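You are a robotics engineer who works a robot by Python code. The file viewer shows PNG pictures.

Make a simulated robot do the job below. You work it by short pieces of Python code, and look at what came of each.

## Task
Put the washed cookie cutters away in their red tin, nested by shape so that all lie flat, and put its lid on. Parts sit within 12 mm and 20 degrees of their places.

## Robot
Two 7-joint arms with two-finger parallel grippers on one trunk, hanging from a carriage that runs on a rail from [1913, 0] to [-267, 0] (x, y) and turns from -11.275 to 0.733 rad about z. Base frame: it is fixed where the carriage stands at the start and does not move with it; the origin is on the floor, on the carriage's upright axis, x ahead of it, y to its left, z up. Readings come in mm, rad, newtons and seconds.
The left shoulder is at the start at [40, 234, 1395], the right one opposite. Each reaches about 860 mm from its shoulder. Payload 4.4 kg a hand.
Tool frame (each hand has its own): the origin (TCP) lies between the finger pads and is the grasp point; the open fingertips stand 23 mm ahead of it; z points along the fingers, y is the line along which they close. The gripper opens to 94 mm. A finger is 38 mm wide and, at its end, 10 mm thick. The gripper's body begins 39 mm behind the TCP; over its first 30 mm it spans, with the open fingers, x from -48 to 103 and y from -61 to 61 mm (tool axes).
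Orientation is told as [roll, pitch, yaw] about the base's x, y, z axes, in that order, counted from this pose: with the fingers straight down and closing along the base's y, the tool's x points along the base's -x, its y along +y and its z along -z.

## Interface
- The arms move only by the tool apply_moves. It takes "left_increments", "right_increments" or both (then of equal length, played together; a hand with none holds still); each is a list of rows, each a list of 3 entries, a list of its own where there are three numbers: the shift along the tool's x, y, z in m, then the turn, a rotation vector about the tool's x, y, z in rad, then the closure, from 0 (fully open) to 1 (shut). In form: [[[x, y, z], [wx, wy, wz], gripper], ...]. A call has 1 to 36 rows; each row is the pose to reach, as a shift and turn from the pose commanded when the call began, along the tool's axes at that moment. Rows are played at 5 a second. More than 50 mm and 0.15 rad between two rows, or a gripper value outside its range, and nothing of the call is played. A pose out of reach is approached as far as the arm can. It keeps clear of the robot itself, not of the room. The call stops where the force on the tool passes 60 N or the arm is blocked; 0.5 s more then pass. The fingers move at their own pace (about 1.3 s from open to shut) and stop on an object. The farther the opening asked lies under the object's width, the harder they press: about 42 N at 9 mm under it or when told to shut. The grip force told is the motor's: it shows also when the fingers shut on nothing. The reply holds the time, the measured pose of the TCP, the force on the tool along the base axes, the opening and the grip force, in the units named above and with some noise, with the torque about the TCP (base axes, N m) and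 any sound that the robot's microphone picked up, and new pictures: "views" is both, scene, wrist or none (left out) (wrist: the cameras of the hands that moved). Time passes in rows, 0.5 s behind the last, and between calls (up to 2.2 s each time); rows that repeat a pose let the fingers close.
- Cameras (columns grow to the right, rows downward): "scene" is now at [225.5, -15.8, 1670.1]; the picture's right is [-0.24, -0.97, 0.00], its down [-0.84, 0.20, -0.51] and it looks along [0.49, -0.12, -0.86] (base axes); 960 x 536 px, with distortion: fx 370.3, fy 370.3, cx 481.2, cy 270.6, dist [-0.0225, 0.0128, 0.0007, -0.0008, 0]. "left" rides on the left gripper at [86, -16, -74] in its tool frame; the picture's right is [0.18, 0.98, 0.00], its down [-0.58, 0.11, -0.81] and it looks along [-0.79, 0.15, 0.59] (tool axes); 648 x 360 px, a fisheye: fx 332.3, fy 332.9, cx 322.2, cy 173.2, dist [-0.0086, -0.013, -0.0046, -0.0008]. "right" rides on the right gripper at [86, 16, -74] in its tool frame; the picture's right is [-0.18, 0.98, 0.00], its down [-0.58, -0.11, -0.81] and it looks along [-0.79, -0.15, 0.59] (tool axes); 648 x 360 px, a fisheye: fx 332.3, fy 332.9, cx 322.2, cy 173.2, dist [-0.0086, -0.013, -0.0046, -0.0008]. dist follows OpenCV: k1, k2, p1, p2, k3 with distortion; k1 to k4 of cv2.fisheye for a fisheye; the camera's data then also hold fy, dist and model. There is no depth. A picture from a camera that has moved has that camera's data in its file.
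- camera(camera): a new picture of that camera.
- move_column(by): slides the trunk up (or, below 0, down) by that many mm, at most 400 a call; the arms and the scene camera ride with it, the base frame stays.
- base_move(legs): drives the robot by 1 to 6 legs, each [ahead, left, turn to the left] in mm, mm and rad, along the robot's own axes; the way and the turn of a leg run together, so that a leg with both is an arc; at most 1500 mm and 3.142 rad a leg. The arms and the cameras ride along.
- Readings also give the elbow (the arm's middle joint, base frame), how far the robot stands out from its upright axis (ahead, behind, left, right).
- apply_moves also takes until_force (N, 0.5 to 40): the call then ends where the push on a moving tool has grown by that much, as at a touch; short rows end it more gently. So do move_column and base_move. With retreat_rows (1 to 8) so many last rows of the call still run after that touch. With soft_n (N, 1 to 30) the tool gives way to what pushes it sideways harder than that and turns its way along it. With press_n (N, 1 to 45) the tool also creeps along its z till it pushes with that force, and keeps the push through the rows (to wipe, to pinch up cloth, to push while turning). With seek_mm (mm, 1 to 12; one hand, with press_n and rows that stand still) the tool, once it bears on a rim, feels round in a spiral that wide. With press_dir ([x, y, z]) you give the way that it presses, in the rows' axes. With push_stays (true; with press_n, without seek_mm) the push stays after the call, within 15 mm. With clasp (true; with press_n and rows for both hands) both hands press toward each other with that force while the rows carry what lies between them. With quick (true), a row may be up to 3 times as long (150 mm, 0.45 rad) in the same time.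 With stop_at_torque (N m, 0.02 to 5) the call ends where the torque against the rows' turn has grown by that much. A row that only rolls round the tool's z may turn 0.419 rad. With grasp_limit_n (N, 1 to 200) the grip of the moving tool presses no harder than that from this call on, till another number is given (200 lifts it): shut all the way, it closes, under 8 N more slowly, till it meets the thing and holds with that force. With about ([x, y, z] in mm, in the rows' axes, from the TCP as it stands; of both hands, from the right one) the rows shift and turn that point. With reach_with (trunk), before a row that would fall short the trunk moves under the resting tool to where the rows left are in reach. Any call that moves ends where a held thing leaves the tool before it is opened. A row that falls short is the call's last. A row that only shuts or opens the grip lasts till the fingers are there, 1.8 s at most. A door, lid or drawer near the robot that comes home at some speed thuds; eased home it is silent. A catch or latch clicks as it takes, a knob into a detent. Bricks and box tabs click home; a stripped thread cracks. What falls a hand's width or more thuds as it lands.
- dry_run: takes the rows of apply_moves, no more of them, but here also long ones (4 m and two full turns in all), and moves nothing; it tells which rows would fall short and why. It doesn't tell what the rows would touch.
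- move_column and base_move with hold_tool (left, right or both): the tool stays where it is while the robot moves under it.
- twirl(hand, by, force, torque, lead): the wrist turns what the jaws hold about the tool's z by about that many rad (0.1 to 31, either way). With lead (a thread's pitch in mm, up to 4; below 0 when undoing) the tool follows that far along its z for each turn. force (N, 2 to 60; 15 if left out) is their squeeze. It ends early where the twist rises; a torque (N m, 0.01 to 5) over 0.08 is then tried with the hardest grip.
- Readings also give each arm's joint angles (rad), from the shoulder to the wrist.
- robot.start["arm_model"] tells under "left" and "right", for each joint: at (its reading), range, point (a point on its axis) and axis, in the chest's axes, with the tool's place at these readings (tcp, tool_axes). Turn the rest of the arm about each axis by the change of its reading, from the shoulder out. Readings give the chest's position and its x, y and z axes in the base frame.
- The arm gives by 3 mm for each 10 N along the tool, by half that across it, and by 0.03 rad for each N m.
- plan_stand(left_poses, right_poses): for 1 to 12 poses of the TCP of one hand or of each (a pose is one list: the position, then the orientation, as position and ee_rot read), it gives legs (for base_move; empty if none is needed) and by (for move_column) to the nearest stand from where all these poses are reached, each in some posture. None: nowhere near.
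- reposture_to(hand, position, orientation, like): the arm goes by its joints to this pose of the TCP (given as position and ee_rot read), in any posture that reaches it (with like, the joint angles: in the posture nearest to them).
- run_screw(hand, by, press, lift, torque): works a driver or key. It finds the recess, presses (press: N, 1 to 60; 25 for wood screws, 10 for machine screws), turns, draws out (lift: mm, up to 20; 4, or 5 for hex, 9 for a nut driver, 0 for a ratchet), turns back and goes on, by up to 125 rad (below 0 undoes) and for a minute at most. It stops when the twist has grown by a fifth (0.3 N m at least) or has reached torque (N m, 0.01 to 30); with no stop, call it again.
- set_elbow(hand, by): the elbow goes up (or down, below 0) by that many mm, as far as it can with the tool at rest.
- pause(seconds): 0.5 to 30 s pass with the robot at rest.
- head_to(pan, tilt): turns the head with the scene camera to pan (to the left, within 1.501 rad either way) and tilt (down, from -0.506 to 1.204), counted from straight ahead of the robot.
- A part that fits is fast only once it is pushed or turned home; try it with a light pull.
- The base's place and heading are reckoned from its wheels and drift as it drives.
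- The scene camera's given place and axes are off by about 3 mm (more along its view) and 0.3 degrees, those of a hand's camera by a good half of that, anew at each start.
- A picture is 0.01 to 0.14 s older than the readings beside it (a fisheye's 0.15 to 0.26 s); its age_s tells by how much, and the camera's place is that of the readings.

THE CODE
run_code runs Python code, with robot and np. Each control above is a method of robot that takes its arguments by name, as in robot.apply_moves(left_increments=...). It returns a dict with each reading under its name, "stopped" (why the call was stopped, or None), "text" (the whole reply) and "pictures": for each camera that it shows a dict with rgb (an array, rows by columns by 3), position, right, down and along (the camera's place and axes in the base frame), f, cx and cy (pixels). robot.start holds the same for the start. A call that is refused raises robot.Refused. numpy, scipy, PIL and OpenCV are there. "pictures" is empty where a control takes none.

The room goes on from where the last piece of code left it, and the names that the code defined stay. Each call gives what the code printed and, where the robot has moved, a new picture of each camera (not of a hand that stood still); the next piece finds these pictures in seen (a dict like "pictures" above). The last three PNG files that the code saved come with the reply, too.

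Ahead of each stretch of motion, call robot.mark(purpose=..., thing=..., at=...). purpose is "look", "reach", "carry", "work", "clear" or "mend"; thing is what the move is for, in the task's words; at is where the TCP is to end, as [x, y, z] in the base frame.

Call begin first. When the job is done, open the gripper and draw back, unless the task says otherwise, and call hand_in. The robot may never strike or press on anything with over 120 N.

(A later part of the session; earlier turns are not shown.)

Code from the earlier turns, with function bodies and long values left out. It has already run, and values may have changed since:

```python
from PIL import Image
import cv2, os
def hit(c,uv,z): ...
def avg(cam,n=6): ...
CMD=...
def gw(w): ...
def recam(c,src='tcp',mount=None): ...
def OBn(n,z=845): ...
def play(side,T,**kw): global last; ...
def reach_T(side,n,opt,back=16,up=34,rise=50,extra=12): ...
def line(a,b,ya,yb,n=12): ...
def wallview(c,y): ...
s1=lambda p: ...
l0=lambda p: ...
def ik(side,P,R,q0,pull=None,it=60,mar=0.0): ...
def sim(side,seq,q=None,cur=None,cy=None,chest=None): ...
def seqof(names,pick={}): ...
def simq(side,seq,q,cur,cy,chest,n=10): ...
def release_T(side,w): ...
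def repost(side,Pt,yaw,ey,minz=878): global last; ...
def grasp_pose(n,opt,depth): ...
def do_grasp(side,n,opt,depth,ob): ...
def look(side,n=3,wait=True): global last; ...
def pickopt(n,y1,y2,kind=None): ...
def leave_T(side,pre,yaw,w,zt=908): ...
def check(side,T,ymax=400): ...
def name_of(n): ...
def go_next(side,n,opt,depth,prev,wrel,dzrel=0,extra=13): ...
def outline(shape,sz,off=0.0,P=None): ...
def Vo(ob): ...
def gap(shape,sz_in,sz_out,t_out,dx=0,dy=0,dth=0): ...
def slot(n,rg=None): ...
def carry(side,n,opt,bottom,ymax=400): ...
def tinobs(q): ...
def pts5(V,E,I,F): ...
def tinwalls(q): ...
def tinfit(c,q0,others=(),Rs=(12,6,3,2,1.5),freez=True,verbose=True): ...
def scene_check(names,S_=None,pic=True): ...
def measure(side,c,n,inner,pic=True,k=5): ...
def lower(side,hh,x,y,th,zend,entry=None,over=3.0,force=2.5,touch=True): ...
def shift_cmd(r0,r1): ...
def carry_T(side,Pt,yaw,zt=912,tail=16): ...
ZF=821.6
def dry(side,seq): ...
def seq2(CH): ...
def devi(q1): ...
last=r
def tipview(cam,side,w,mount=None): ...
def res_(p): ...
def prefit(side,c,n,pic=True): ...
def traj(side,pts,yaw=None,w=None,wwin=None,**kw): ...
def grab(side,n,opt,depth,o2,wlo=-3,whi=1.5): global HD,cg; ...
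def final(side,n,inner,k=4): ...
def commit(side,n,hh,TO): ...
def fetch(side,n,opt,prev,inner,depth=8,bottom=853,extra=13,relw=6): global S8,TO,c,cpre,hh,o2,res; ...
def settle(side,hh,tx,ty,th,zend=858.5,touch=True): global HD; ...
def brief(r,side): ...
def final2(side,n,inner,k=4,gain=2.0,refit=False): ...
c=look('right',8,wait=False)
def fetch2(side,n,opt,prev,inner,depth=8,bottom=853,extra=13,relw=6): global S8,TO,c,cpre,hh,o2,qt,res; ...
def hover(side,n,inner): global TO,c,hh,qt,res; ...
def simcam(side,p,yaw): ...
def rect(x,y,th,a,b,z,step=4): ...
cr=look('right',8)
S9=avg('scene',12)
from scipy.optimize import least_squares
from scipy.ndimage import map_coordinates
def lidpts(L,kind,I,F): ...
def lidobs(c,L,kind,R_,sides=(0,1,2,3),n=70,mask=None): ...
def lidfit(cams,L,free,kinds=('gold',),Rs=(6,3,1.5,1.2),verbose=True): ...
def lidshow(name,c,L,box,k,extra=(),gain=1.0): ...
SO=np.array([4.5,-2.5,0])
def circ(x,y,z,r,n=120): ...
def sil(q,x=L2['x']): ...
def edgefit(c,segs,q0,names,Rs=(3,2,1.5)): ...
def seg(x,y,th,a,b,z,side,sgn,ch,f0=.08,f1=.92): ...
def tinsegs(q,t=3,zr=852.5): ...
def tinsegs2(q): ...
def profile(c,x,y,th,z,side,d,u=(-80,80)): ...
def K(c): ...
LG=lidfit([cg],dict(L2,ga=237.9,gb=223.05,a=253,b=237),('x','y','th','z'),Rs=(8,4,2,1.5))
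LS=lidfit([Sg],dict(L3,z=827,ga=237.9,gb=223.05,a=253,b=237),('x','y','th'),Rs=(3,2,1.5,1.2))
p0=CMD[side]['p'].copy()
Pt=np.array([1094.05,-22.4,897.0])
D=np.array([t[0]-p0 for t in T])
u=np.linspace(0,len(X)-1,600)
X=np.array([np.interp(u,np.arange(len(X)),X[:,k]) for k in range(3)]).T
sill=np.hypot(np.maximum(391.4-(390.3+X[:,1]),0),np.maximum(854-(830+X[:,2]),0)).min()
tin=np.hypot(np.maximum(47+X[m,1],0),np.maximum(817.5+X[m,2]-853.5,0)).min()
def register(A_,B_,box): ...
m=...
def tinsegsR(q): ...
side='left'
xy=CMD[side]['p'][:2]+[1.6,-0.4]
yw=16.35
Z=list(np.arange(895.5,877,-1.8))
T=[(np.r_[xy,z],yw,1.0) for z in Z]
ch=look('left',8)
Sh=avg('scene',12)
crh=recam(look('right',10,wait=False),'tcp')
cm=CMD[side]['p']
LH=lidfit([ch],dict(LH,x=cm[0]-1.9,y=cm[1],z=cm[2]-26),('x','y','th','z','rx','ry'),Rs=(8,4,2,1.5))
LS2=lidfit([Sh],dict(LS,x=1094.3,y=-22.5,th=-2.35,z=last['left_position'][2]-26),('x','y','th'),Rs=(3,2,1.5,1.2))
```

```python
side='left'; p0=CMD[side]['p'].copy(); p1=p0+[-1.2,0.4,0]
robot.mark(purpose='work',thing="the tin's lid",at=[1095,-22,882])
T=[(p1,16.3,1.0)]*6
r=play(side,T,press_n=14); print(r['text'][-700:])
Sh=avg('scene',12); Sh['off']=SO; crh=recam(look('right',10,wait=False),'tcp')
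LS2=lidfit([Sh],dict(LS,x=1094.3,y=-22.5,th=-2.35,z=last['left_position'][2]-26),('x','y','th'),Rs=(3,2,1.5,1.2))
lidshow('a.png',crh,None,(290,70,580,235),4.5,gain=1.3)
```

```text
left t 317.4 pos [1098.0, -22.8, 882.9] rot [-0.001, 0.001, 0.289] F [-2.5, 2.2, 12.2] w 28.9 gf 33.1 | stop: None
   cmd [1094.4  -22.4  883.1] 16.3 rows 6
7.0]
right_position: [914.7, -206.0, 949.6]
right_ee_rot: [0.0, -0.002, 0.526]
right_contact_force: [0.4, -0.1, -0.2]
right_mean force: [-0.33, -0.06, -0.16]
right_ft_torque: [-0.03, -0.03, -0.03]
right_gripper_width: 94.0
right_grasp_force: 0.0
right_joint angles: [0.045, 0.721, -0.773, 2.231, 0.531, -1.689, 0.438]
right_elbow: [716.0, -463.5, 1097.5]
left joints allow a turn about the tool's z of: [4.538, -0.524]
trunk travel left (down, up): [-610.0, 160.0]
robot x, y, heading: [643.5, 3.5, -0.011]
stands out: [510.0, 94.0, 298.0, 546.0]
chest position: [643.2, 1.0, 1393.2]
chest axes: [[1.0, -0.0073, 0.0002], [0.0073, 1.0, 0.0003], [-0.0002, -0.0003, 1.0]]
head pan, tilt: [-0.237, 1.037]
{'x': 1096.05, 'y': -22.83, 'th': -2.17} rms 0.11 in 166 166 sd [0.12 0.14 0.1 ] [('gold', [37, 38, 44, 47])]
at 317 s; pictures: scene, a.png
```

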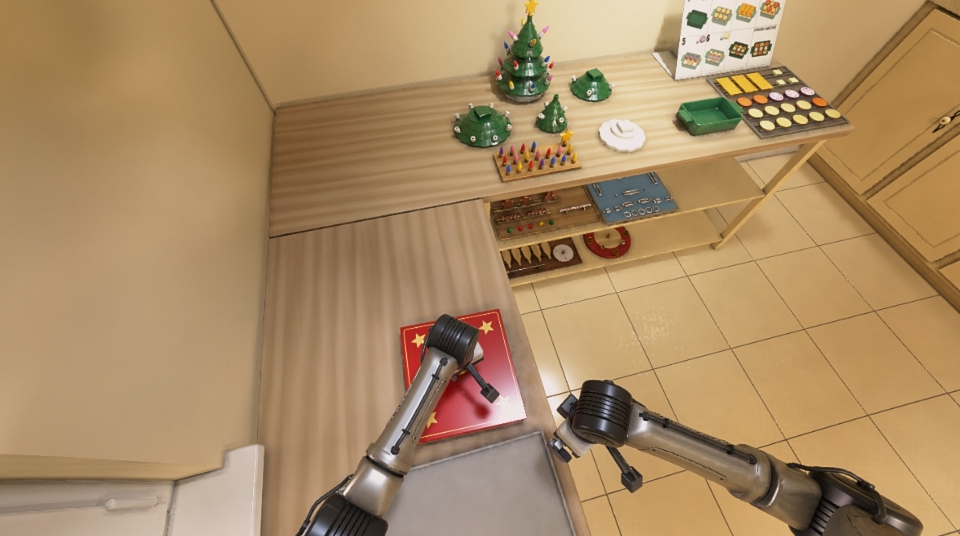

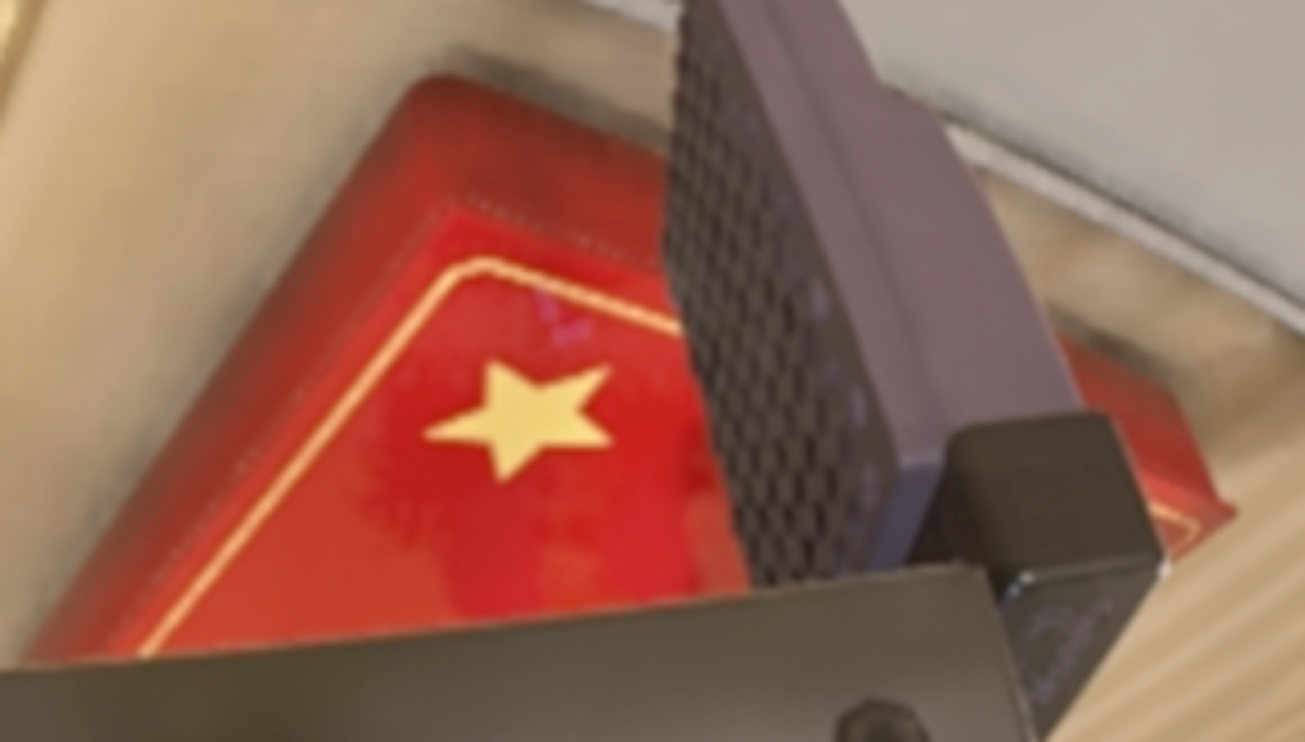

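```python
print(last['text'][:520])
# rim height from the close right-hand picture (hover over the stars) and from the left-hand picture beside the tin
qq=np.array([-2.36,1.3,-0.07,-1.56]); zf=ZF+qq[3]
cx,cy=1094.3+ (qq[0]+3.9), -22.5+(qq[1]-2.9)
lidshow('p.png',c,None,(330,0,648,220),4,extra=[(rect(cx,cy,-2.35,245.6,229.5,zf),(255,255,255)),(rect(cx,cy,-2.35,251.5,235.5,853+qq[3]),(0,255,255)),(rect(cx,cy,-2.35,245.6,229.5,853+qq[3]),(255,255,0))],gain=1.4)
A_=cv2.resize(cr['rgb'][95:145,365:440],None,fx=8,fy=8,interpolation=cv2.INTER_CUBIC); B_=cv2.resize(crh['rgb'][95:145,365:440],None,fx=8,fy=8,interpolation=cv2.INTER_CUBIC)
A2=cv2.resize(cr['rgb'][150:200,520:595],None,fx=8,fy=8,interpolation=cv2.INTER_CUBIC); B2=cv2.resize(crh['rgb'][150:200,520:595],None,fx=8,fy=8,interpolation=cv2.INTER_CUBIC)
im=np.vstack([np.hstack([A_,B_]),np.hstack([A2,B2])])
for y in range(0,800,80): im[y,::6]=255
Image.fromarray(im).save('a.png'); print(register(cr,crh,(335,5,420,55)))
```

```text
time: 317.4
left_position: [1098.0, -22.8, 882.9]
left_ee_rot: [-0.001, 0.001, 0.289]
left_contact_force: [-2.5, 2.2, 12.2]
left_mean force: [-3.56, 2.76, 13.69]
left_ft_torque: [0.0, 0.06, -0.04]
left_gripper_width: 28.9
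left_grasp_force: 33.1
left_joint angles: [0.382, -0.077, -0.703, 1.29, 0.192, -1.632, 0.993]
left_elbow: [845.5, 187.1, 1057.0]
right_position: [914.7, -206.0, 949.6]
right_ee_rot: [0.0, -0.002, 0.526]
right_contact_force: [0.4, -0.1, -0.2]
right_mean force: [-0.33, -0.06, -0.16]
right_ft_torque:
[-0.60667421 -0.49124611  1.00073061]
at 317 s; pictures: p.png, a.png
```

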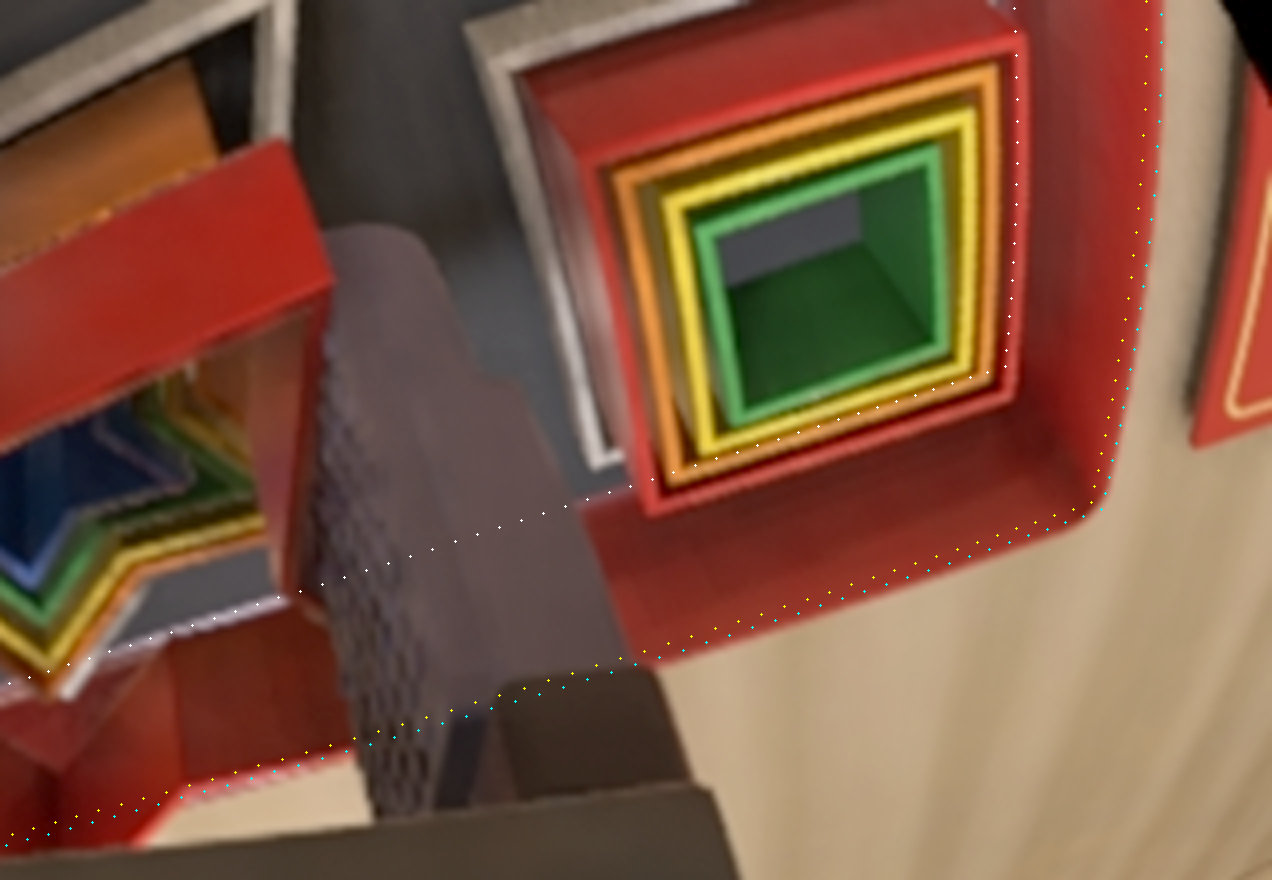

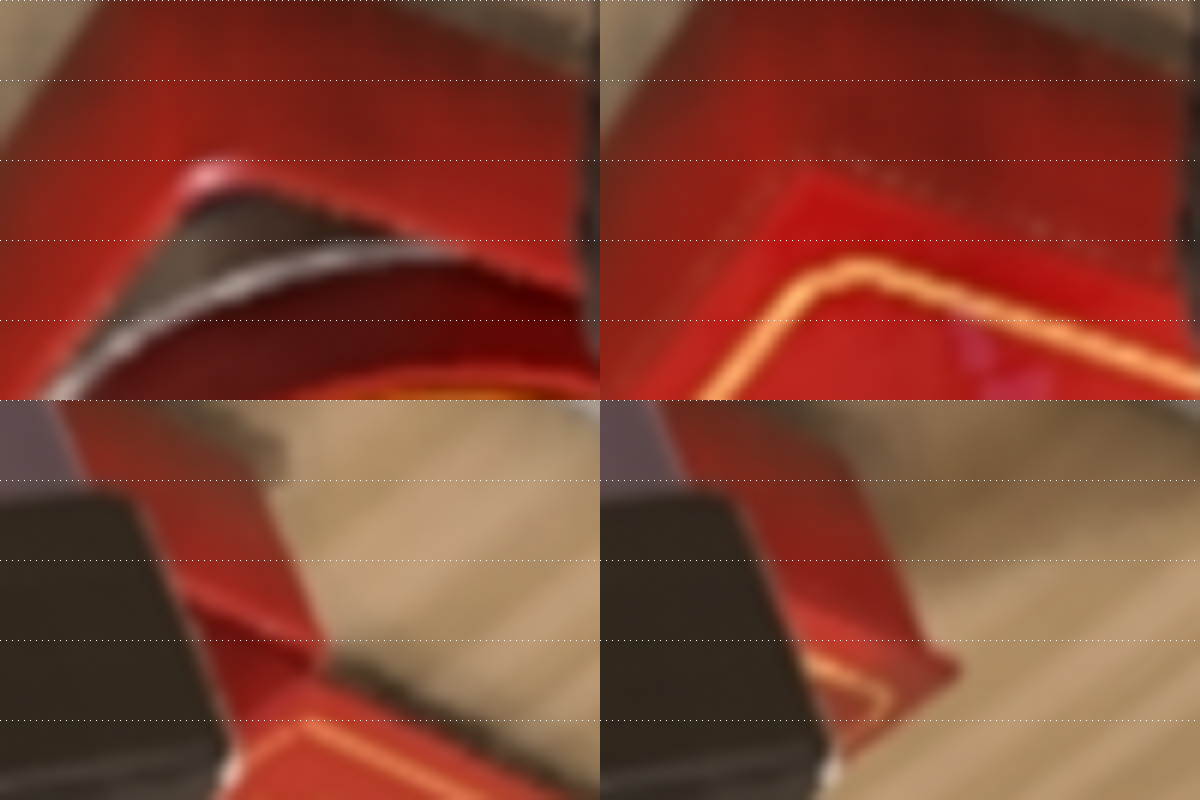

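```python
last=robot.pause(seconds=0.5); brief(last,'left'); print(last['left_ft_torque'])
```

```text
left t 318.0 pos [1098.0, -22.8, 882.9] rot [-0.001, 0.001, 0.289] F [-2.9, 2.1, 12.0] w 28.9 gf 33.3 | stop: None
[-0.02, 0.04, 0.06]
at 318 s; pictures: scene
```

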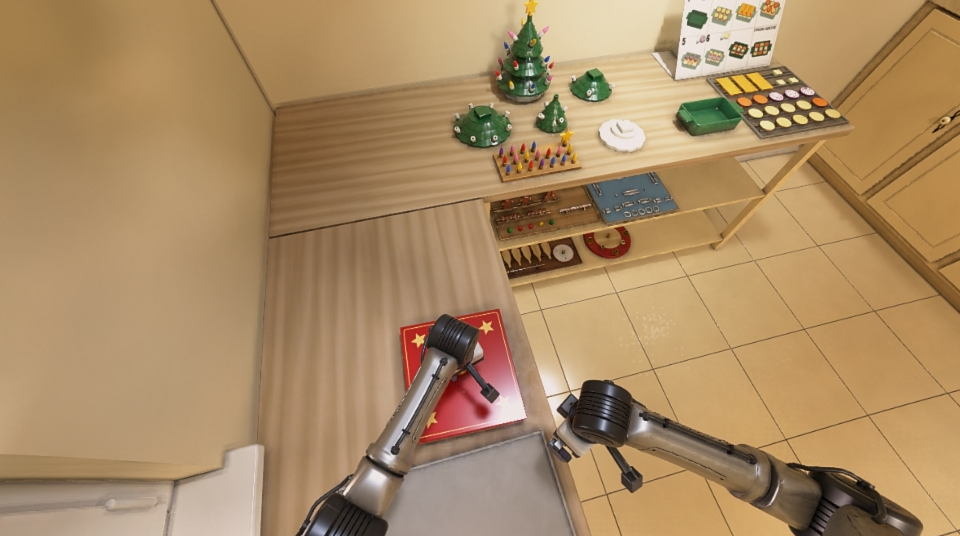

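```python
side='left'; CMD[side]['p']=CMD[side]['p']+[0,0,-4.2]; p1=CMD[side]['p']+[0,0,3.4]; yw=CMD[side]['yaw']; park=np.array([975,205,1000.])
robot.mark(purpose='clear',thing="the tin's lid",at=park.tolist())
r=play(side,[(p1,yw,1.0),(p1,yw,gw(46))])
assert r['left_gripper_width']>36
T=traj(side,[p1+[0,0,85],park],yaw=0,w=94,rad=[(50,70)],ywin=(35,0),wwin=(10,0)); check(side,T,390); r=play(side,T)
cf=look('left',8); Sf=avg('scene',12); Sf['off']=SO; crf=recam(look('right',10,wait=False),'tcp')
LF=lidfit([Sf],dict(LS2,z=856.9),('x','y','th'),Rs=(3,2,1.5,1.2))
LF2=lidfit([Sf],LF,('x','y','th','z','rx','ry'),Rs=(1.5,1.2))
lidshow('s.png',Sf,None,(395,300,535,455),7); lidshow('a.png',crf,None,(290,70,580,235),4.5,gain=1.3)
Image.fromarray(cv2.resize(cf['rgb'],None,fx=2,fy=2,interpolation=cv2.INTER_CUBIC)).save('p.png')
```

```text
left t 318.8 pos [1097.6, -23.1, 883.3] rot [-0.001, -0.001, 0.289] F [-1.2, 0.1, 3.4] w 46.0 gf 0.2 | stop: None
   cmd [1094.4  -22.4  882.3] 16.3 rows 2
pred [ 0.06  0.48 -0.48  2.21  0.5  -1.98  0.72] elbow [ 732.  397. 1058.] err 0.0 | every row is in reach
Traceback (most recent call last):
  File "code133", line 5, in <module>
    T=traj(side,[p1+[0,0,85],park],yaw=0,w=94,rad=[(50,70)],ywin=(35,0),wwin=(10,0)); check(side,T,390); r=play(side,T)
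                                                                                      ~~~~~^^^^^^^^^^^^
  File "code43", line 10, in check
    assert t.startswith('every row') and E[:,1].max()<ymax
           ^^^^^^^^^^^^^^^^^^^^^^^^^^^^^^^^^^^^^^^^^^^^^^^
AssertionError
at 319 s; pictures: scene, left
```

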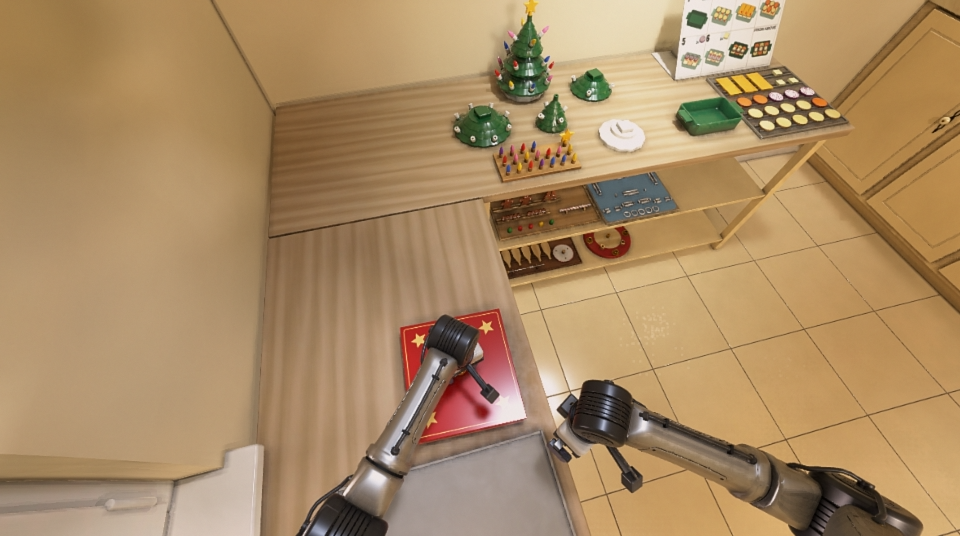

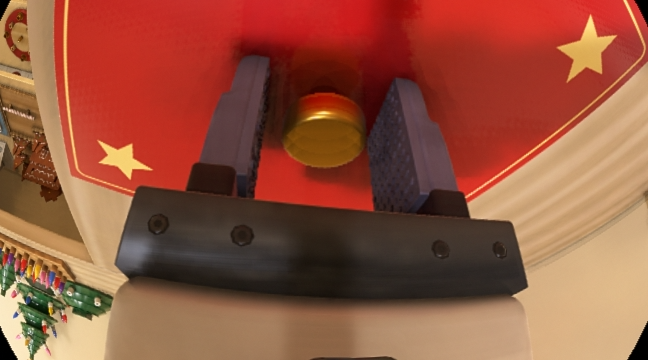

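```python
park=np.array([1010,160,990.]); robot.mark(purpose='clear',thing="the tin's lid",at=park.tolist())
T=traj(side,[p1+[0,0,80],park],yaw=5,w=94,rad=[(45,70)],ywin=(35,0),wwin=(10,0)); check(side,T,385); r=play(side,T)
cf=look('left',8); Sf=avg('scene',12); Sf['off']=SO; crf=recam(look('right',10,wait=False),'tcp')
LF=lidfit([Sf],dict(LS2,z=856.9),('x','y','th'),Rs=(3,2,1.5,1.2))
LF2=lidfit([Sf],LF,('x','y','th','z','rx','ry'),Rs=(1.5,1.2))
lidshow('s.png',Sf,None,(395,300,535,455),7); lidshow('a.png',crf,None,(290,70,580,235),4.5,gain=1.3)
Image.fromarray(cv2.resize(cf['rgb'],None,fx=2,fy=2,interpolation=cv2.INTER_CUBIC)).save('p.png')
```

```text
pred [ 0.16  0.35 -0.54  2.07  0.42 -1.99  0.79] elbow [ 766.  350. 1045.] err 0.0 | every row is in reach
left t 321.9 pos [1012.8, 162.0, 987.8] rot [-0.001, 0.001, 0.087] F [0.3, 0.0, -0.6] w 93.7 gf 0.1 | stop: None
   cmd [1010.  160.  990.] 5.0 rows 13
{'x': 1096.07, 'y': -22.8, 'th': -2.19} rms 0.11 in 222 222 sd [0.1  0.1  0.07] [('gold', [70, 38, 44, 70])]
{'x': 1096.01, 'y': -22.87, 'th': -2.15, 'z': 857.27, 'rx': 0.18, 'ry': 0.13} rms 0.11 in 222 222 sd [0.21 0.18 0.11 0.9  0.42 0.3 ] [('gold', [70, 38, 44, 70])]
at 322 s; pictures: scene, left, s.png, a.png, p.png
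```

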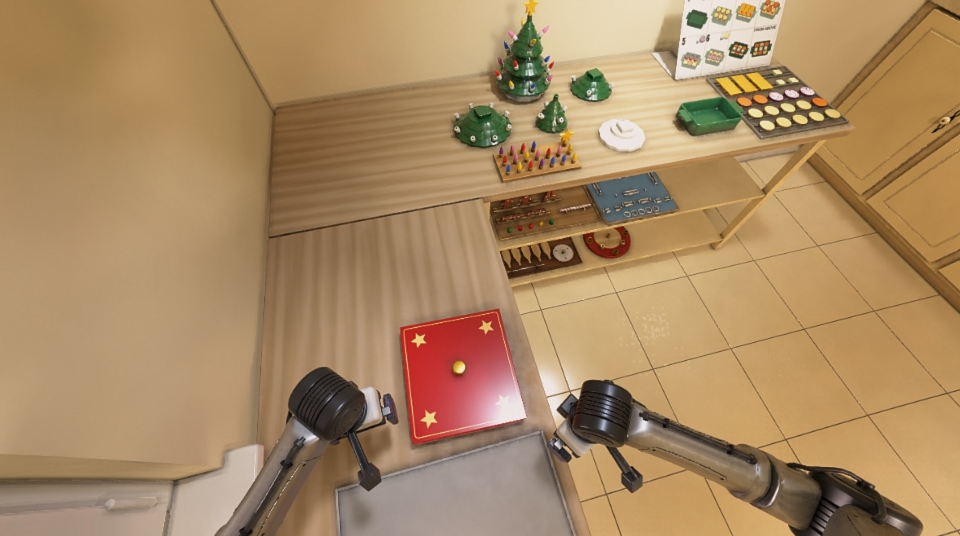

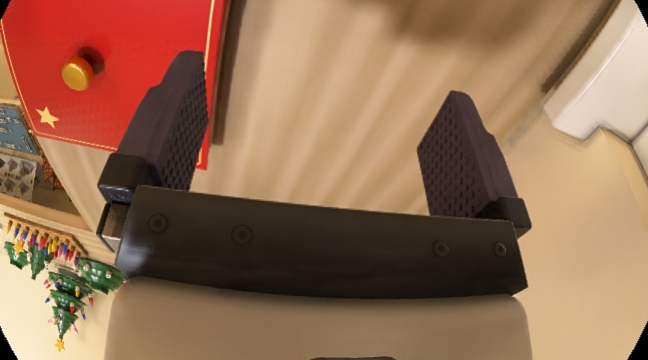

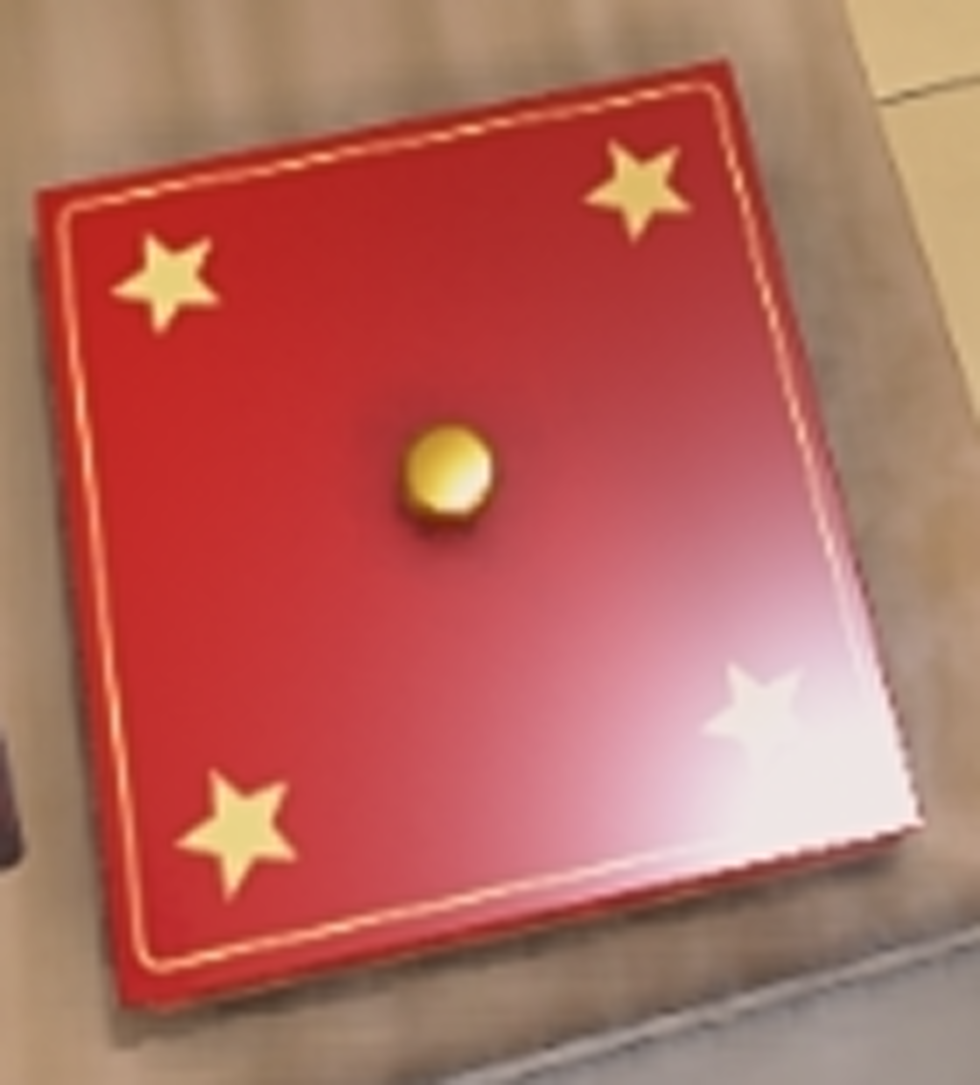

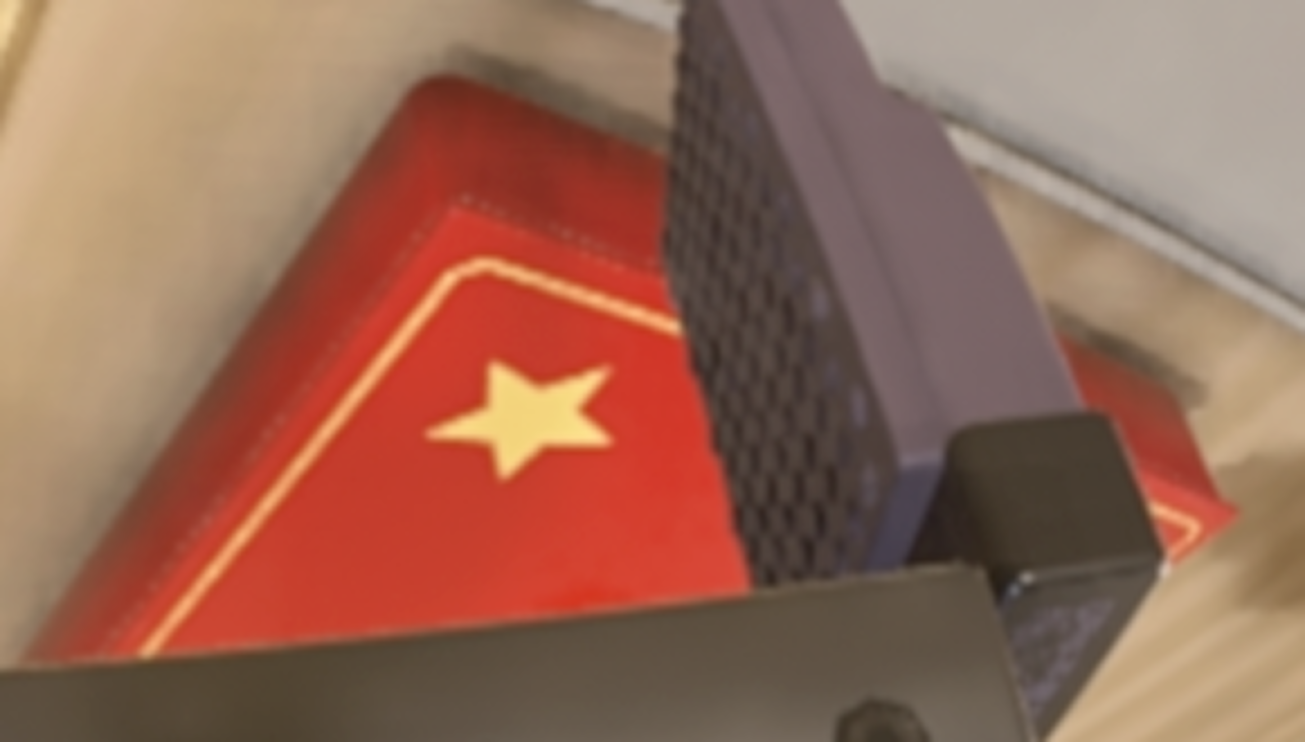

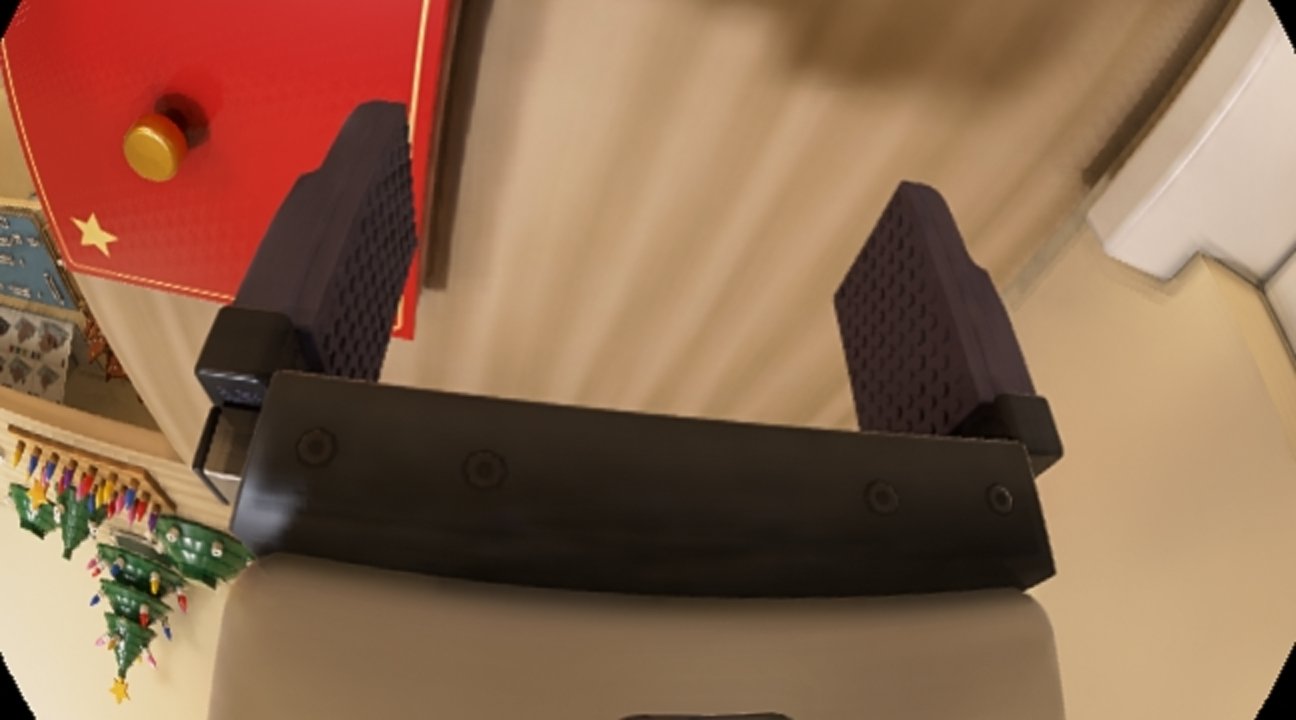

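Request:
hand_in()

```text
Handed in.
```

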